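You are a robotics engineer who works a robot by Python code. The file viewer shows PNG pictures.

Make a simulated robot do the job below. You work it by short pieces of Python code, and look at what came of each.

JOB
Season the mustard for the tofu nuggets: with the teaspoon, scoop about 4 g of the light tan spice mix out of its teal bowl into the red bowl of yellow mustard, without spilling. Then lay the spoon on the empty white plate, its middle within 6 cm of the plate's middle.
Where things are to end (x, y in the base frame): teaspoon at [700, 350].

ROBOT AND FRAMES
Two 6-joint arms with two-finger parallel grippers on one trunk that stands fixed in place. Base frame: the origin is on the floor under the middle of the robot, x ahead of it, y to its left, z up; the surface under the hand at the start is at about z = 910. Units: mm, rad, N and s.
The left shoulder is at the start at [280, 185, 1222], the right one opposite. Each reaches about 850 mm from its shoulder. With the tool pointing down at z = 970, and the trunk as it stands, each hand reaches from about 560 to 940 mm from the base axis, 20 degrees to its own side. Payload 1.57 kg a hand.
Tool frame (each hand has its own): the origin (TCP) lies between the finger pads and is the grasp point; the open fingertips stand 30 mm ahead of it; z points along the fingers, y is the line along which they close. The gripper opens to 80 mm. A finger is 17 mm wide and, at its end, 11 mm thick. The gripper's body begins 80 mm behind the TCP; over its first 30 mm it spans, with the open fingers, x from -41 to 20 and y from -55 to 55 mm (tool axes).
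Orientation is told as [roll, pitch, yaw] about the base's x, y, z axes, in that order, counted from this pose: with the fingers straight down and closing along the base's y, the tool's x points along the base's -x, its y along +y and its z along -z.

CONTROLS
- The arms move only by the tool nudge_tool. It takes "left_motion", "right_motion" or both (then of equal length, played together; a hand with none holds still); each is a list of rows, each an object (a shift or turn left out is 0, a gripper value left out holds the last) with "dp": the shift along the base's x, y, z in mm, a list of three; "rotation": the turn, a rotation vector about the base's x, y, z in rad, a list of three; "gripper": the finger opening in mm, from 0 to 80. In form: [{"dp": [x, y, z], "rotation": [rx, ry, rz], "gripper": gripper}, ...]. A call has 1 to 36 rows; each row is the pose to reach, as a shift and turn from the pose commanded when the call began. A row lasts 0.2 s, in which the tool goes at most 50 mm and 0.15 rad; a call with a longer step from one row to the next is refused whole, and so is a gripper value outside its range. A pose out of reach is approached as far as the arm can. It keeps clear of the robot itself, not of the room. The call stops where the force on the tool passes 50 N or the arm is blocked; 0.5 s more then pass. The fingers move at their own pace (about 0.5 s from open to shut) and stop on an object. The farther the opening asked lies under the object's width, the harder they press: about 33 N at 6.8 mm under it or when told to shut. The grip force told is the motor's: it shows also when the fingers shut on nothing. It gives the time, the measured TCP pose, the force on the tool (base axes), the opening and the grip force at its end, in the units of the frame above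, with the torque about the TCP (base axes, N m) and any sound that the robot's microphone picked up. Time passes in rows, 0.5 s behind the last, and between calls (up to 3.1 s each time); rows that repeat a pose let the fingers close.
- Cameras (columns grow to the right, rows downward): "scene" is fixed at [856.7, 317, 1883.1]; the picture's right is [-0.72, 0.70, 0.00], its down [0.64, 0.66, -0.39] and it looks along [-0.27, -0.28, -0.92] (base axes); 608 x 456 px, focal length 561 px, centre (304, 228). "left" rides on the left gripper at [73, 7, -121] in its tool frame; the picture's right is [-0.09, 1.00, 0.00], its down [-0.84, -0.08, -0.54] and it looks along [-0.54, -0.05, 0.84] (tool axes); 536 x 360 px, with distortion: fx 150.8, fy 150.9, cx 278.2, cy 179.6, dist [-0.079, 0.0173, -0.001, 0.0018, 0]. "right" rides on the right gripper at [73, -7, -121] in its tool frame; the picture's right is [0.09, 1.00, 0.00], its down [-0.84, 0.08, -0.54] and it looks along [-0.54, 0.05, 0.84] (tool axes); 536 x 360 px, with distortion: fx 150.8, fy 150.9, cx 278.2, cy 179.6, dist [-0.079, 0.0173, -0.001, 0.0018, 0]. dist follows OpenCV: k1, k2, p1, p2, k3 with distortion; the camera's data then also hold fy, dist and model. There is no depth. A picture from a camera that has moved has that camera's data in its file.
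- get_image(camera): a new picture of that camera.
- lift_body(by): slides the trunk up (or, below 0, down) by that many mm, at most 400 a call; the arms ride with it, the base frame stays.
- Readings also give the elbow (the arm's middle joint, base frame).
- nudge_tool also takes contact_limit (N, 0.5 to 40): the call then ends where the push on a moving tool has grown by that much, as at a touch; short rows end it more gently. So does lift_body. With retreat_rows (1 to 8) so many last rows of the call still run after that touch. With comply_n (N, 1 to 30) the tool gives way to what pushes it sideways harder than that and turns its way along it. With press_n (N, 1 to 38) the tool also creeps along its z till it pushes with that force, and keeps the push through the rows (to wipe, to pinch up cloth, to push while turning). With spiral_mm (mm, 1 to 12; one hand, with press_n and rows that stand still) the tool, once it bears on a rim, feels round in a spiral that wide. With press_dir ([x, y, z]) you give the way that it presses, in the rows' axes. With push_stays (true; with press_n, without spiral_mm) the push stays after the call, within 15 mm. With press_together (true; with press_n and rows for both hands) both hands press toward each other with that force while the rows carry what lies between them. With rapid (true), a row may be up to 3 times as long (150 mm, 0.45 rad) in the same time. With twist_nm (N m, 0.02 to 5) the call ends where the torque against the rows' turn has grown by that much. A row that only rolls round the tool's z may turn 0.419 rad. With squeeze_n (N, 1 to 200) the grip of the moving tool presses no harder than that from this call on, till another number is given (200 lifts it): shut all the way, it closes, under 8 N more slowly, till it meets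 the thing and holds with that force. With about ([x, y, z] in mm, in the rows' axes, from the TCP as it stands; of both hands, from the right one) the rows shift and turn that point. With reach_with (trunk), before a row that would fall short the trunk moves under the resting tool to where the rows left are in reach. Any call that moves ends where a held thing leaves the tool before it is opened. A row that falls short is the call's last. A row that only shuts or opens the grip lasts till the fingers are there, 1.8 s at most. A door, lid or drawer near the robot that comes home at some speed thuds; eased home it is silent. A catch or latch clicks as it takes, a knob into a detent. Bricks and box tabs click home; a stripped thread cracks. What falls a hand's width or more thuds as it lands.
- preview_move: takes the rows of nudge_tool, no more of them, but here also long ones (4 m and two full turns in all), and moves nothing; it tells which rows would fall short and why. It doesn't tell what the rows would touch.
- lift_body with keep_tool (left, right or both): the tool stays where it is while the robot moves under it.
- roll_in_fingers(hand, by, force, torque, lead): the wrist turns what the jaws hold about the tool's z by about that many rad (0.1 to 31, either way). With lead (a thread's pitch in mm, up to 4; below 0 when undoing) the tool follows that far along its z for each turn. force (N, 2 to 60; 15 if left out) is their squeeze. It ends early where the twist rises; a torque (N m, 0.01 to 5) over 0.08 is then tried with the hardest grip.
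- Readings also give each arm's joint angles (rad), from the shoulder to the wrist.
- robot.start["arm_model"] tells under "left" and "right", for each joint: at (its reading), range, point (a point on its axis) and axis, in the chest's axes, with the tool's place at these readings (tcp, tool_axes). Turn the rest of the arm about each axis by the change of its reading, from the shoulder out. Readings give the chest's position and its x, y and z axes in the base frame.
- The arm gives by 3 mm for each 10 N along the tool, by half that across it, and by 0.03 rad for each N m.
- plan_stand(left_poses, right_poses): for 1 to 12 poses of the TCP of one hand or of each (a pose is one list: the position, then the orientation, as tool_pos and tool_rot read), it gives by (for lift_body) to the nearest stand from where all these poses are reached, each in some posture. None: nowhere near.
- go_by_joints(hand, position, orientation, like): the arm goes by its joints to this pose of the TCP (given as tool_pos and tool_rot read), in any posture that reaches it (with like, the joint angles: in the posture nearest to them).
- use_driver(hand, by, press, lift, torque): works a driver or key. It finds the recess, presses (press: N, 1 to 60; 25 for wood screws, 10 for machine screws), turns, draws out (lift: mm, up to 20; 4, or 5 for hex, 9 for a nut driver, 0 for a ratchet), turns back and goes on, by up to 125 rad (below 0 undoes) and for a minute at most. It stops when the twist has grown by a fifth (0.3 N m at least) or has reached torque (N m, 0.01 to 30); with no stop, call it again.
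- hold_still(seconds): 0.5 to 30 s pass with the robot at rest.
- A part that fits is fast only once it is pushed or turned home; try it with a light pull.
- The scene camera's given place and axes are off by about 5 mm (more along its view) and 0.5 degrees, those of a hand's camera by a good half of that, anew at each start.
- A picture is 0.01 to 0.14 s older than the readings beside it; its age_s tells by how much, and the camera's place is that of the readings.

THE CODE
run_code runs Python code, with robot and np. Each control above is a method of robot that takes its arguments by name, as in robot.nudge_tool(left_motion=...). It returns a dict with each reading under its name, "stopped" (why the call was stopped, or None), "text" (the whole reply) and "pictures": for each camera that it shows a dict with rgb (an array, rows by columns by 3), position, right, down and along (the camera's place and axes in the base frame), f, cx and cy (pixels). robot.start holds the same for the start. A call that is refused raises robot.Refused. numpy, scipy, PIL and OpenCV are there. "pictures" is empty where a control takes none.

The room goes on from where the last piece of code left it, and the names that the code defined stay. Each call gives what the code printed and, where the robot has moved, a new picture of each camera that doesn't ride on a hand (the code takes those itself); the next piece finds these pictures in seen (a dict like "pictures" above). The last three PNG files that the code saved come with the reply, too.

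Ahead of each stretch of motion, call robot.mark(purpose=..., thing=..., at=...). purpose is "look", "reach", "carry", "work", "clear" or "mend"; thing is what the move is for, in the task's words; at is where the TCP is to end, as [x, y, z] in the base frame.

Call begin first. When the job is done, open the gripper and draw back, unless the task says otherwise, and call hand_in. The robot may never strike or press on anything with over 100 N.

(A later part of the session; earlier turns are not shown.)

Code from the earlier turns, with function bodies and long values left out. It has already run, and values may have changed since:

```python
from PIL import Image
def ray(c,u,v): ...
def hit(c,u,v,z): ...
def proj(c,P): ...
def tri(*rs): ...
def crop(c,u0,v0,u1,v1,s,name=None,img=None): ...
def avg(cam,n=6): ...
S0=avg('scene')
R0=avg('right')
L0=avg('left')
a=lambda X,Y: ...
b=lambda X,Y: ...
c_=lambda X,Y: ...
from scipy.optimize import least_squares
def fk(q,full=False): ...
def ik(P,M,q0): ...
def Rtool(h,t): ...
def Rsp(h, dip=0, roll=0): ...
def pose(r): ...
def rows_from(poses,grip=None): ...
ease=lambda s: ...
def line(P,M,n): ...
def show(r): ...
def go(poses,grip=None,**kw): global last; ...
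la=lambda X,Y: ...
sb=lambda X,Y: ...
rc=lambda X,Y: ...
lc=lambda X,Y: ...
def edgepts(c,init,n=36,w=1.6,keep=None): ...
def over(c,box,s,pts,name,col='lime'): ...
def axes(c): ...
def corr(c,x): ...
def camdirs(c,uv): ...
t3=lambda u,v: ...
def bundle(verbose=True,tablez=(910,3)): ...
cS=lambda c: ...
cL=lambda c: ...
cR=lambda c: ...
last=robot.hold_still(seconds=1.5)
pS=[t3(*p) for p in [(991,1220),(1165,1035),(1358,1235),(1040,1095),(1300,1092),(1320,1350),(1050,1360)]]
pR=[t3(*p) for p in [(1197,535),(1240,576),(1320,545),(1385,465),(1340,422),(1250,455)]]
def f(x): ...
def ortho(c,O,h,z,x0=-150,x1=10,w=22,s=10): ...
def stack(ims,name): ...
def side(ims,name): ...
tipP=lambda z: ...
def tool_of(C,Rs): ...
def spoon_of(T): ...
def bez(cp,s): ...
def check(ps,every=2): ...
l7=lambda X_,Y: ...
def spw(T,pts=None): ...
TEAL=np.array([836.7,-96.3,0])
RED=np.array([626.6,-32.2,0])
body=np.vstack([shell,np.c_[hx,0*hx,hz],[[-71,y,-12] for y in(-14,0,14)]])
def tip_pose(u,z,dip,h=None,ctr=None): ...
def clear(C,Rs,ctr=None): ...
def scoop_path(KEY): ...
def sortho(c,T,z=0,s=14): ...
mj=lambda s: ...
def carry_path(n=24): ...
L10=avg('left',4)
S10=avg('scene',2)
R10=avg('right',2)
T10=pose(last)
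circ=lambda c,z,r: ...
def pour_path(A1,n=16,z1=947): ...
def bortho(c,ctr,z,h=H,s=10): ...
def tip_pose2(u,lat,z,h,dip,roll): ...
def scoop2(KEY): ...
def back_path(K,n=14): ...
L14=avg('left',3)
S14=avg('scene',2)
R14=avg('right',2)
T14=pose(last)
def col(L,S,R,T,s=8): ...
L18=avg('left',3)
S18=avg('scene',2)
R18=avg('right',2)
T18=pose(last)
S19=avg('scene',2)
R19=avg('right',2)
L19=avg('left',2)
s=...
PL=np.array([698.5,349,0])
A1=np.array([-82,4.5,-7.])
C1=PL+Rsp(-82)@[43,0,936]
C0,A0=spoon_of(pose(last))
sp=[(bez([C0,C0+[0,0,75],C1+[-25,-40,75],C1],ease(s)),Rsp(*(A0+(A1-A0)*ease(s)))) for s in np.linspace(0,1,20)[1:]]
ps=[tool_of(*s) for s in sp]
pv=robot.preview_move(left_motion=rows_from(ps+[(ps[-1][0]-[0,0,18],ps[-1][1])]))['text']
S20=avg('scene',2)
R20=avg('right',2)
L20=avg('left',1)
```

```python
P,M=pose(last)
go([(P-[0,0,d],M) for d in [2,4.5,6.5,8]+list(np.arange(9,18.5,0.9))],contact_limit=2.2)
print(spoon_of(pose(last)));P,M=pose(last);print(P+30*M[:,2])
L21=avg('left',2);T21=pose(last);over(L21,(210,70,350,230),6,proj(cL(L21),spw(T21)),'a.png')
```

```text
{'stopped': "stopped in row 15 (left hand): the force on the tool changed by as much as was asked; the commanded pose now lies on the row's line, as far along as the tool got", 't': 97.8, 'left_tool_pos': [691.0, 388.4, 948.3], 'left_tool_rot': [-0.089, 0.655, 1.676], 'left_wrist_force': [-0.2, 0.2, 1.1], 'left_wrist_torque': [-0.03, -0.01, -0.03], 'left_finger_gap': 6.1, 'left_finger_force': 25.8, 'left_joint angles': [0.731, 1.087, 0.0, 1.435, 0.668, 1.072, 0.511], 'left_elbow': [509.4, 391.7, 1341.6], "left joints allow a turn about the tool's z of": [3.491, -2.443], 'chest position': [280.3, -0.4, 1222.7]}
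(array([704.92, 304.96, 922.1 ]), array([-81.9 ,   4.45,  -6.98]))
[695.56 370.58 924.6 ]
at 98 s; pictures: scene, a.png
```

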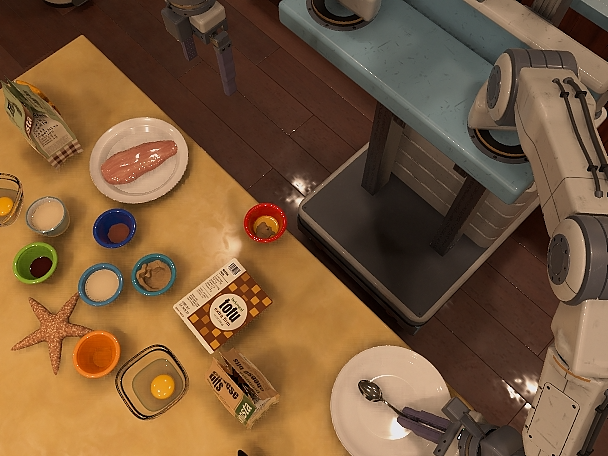

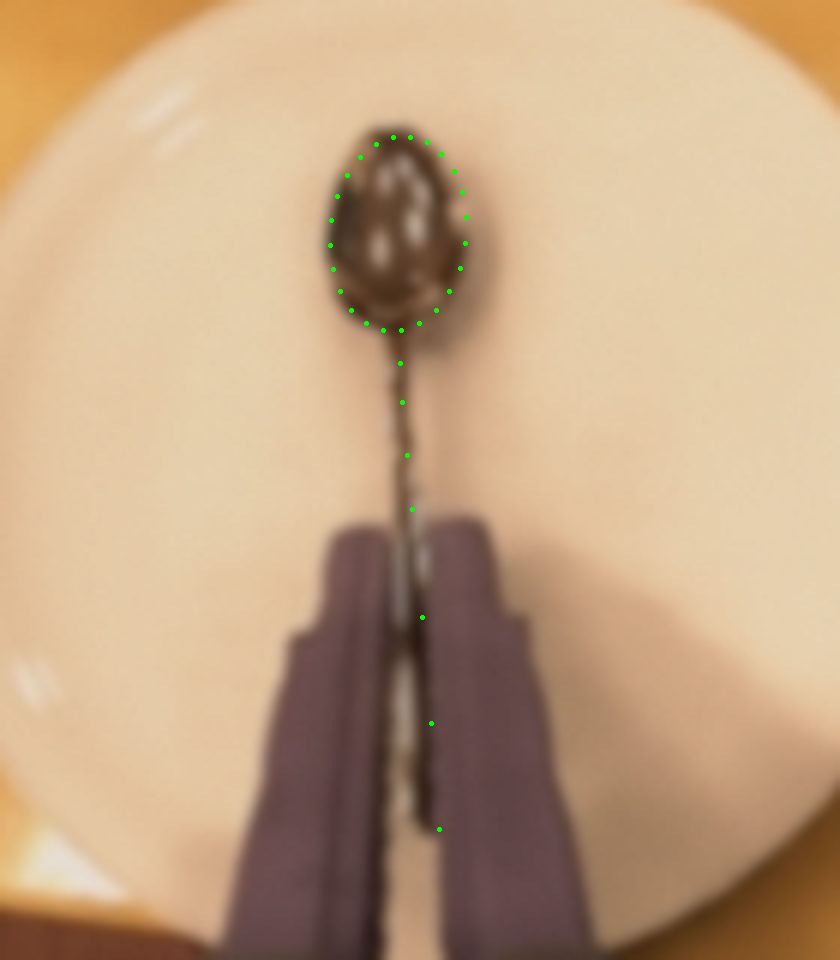

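```python
P,M=pose(last);Pe=P+[-90,10,150]
robot.mark(purpose='clear',thing='teaspoon on the white plate',at=[float(v) for v in Pe])
ps=[(P,M),(P,M)]+[(bez([P,P+[0,5,80],Pe],ease(s)),M) for s in np.linspace(0,1,10)[1:]]
go(ps,[14,26]+[26]*9)
S22=avg('scene',4);R22=avg('right',2);L22=avg('left',2)
crop(S22,315,330,475,456,8,'a.png');crop(L22,110,10,430,260,4,'b.png')
d=np.abs(S22['rgb'].astype(int)-S0['rgb']).max(2)
Image.fromarray(np.clip(d*4,0,255).astype(np.uint8)).resize((1216,912)).save('c.png')
```

```text
{'stopped': None, 't': 100.9, 'left_tool_pos': [600.5, 399.8, 1099.3], 'left_tool_rot': [-0.092, 0.655, 1.675], 'left_wrist_force': [0.7, -0.4, -0.3], 'left_wrist_torque': [-0.03, 0.02, 0.01], 'left_finger_gap': 26.1, 'left_finger_force': 0.0, 'left_joint angles': [0.883, 0.639, 0.0, 1.749, 0.552, 1.236, 0.508], 'left_elbow': [423.4, 357.8, 1463.1], "left joints allow a turn about the tool's z of": [3.491, -2.443], 'chest position': [280.3, -0.4, 1222.8]}
at 101 s; pictures: scene, a.png, b.png, c.png
```

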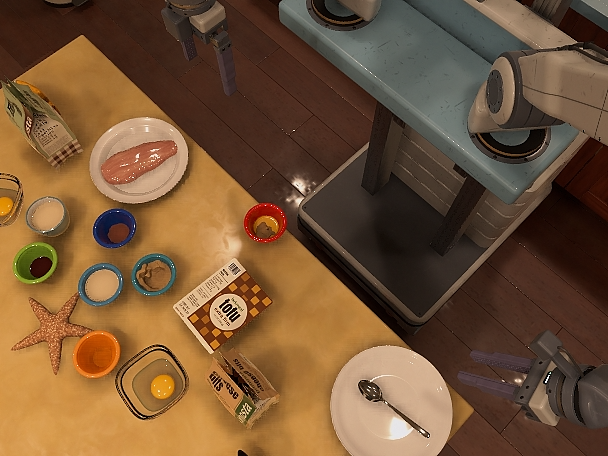

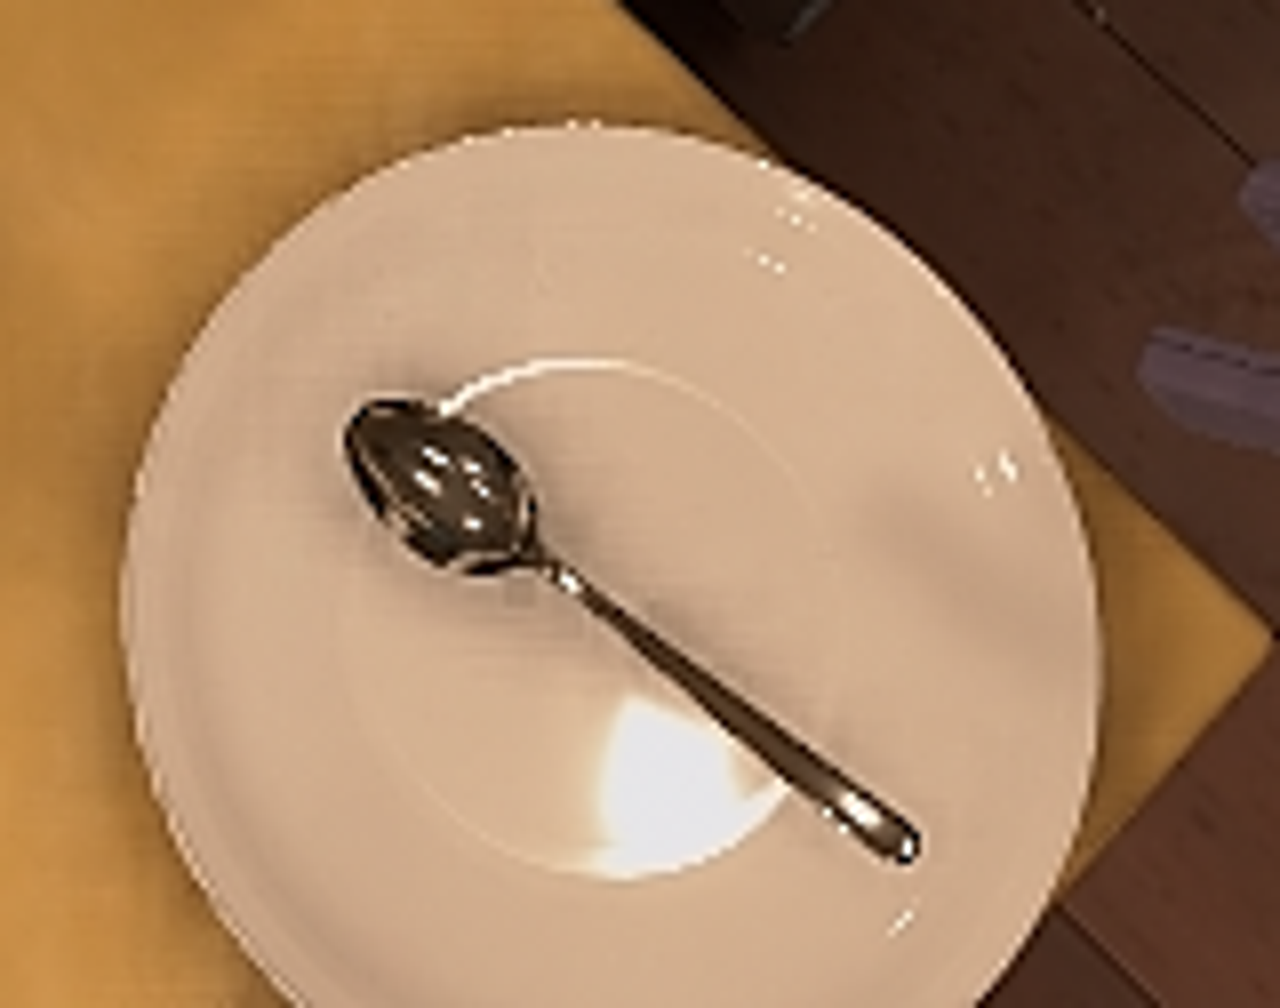

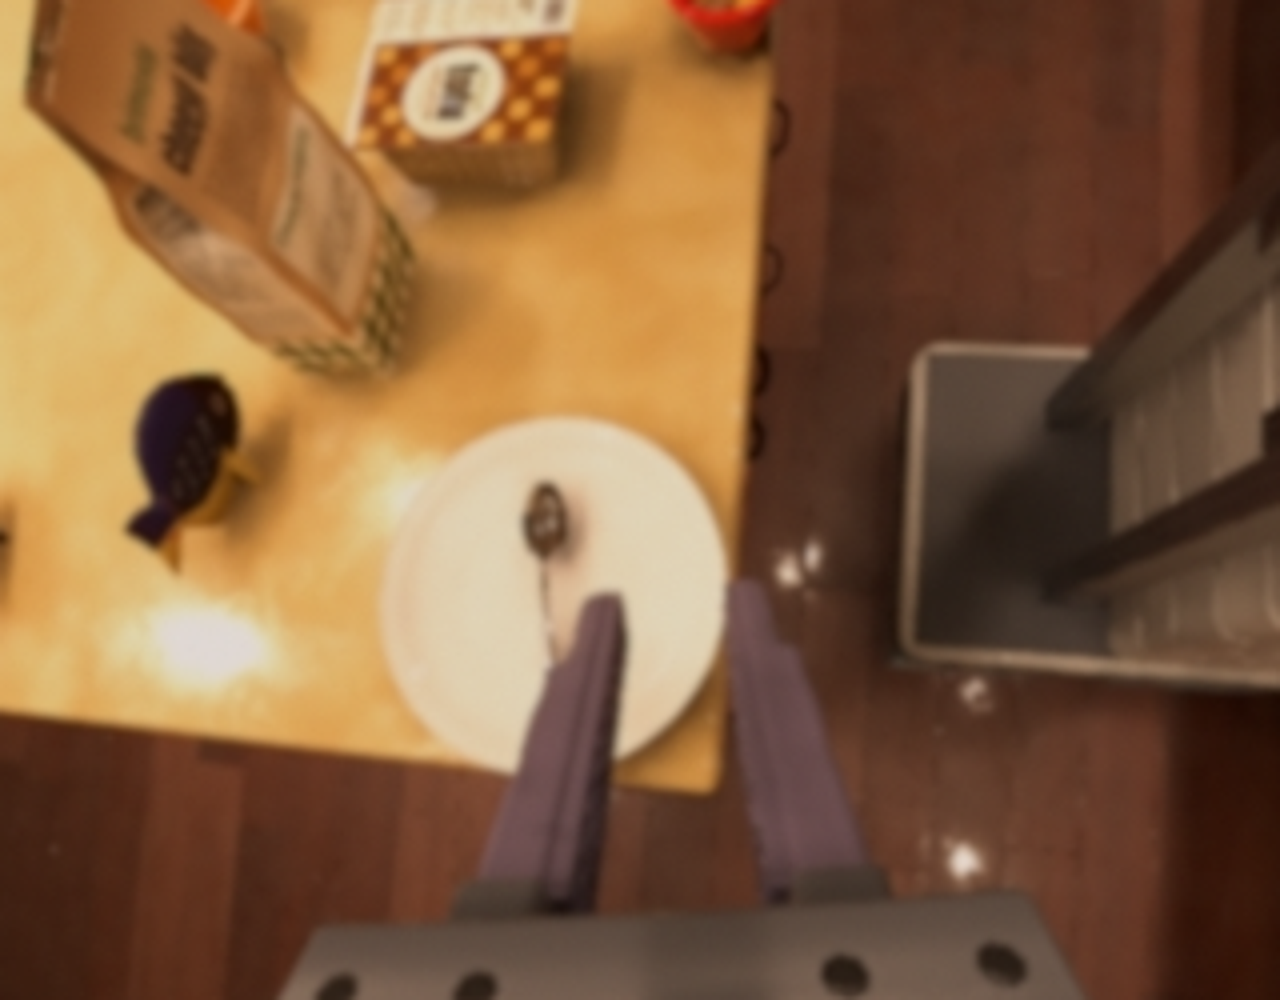

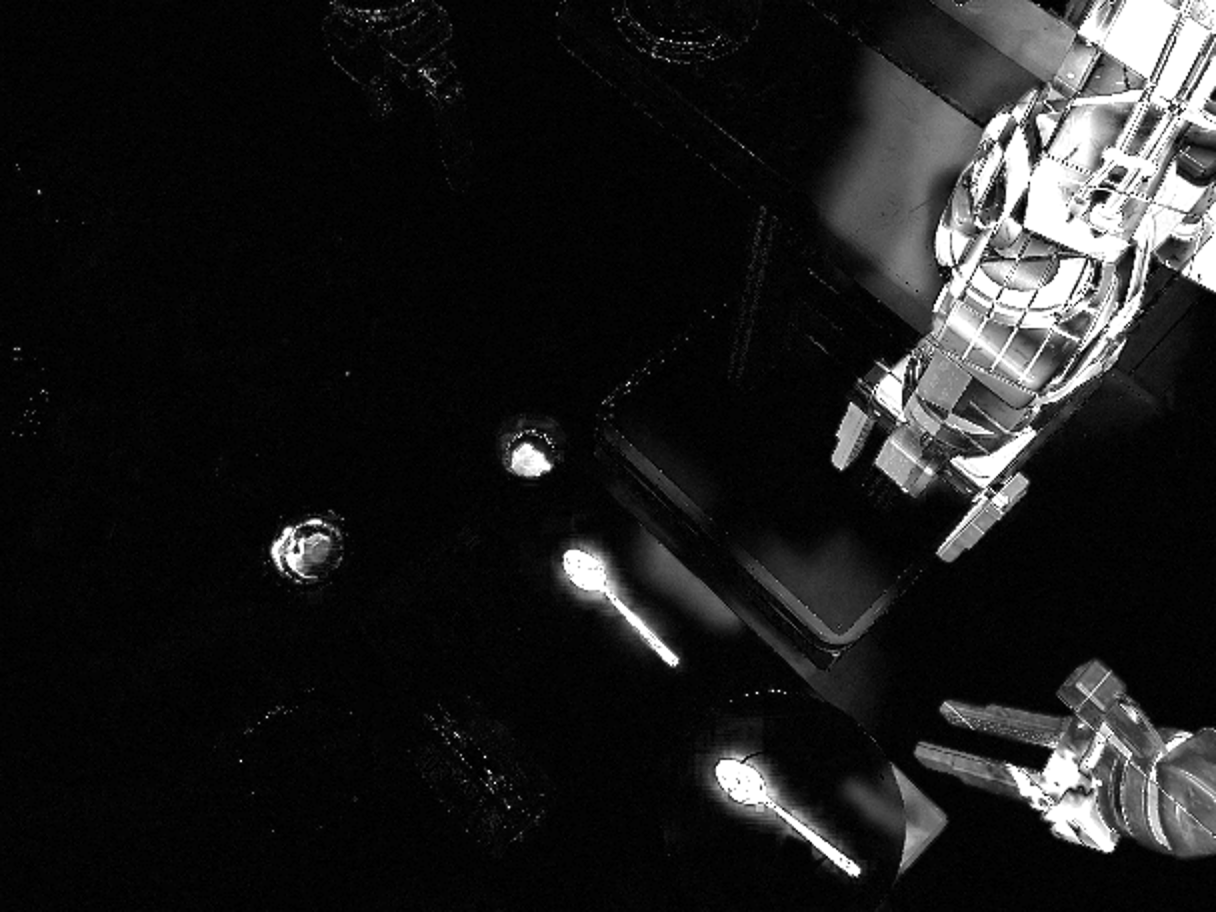

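```python
m=(hit(cS(S22),315+348/8,330+412/8,923)+hit(cS(S22),315+918/8,330+858/8,919))/2
print(m,np.linalg.norm(m[:2]-PL[:2]),np.linalg.norm(m[:2]-[700,350]))
```

```text
[697.12 354.18 921.  ] 5.365351954991516 5.081073365066608
at 101 s; pictures: none, as the robot has not moved
```

Request:
hand_in()

```text
Handed in.
```

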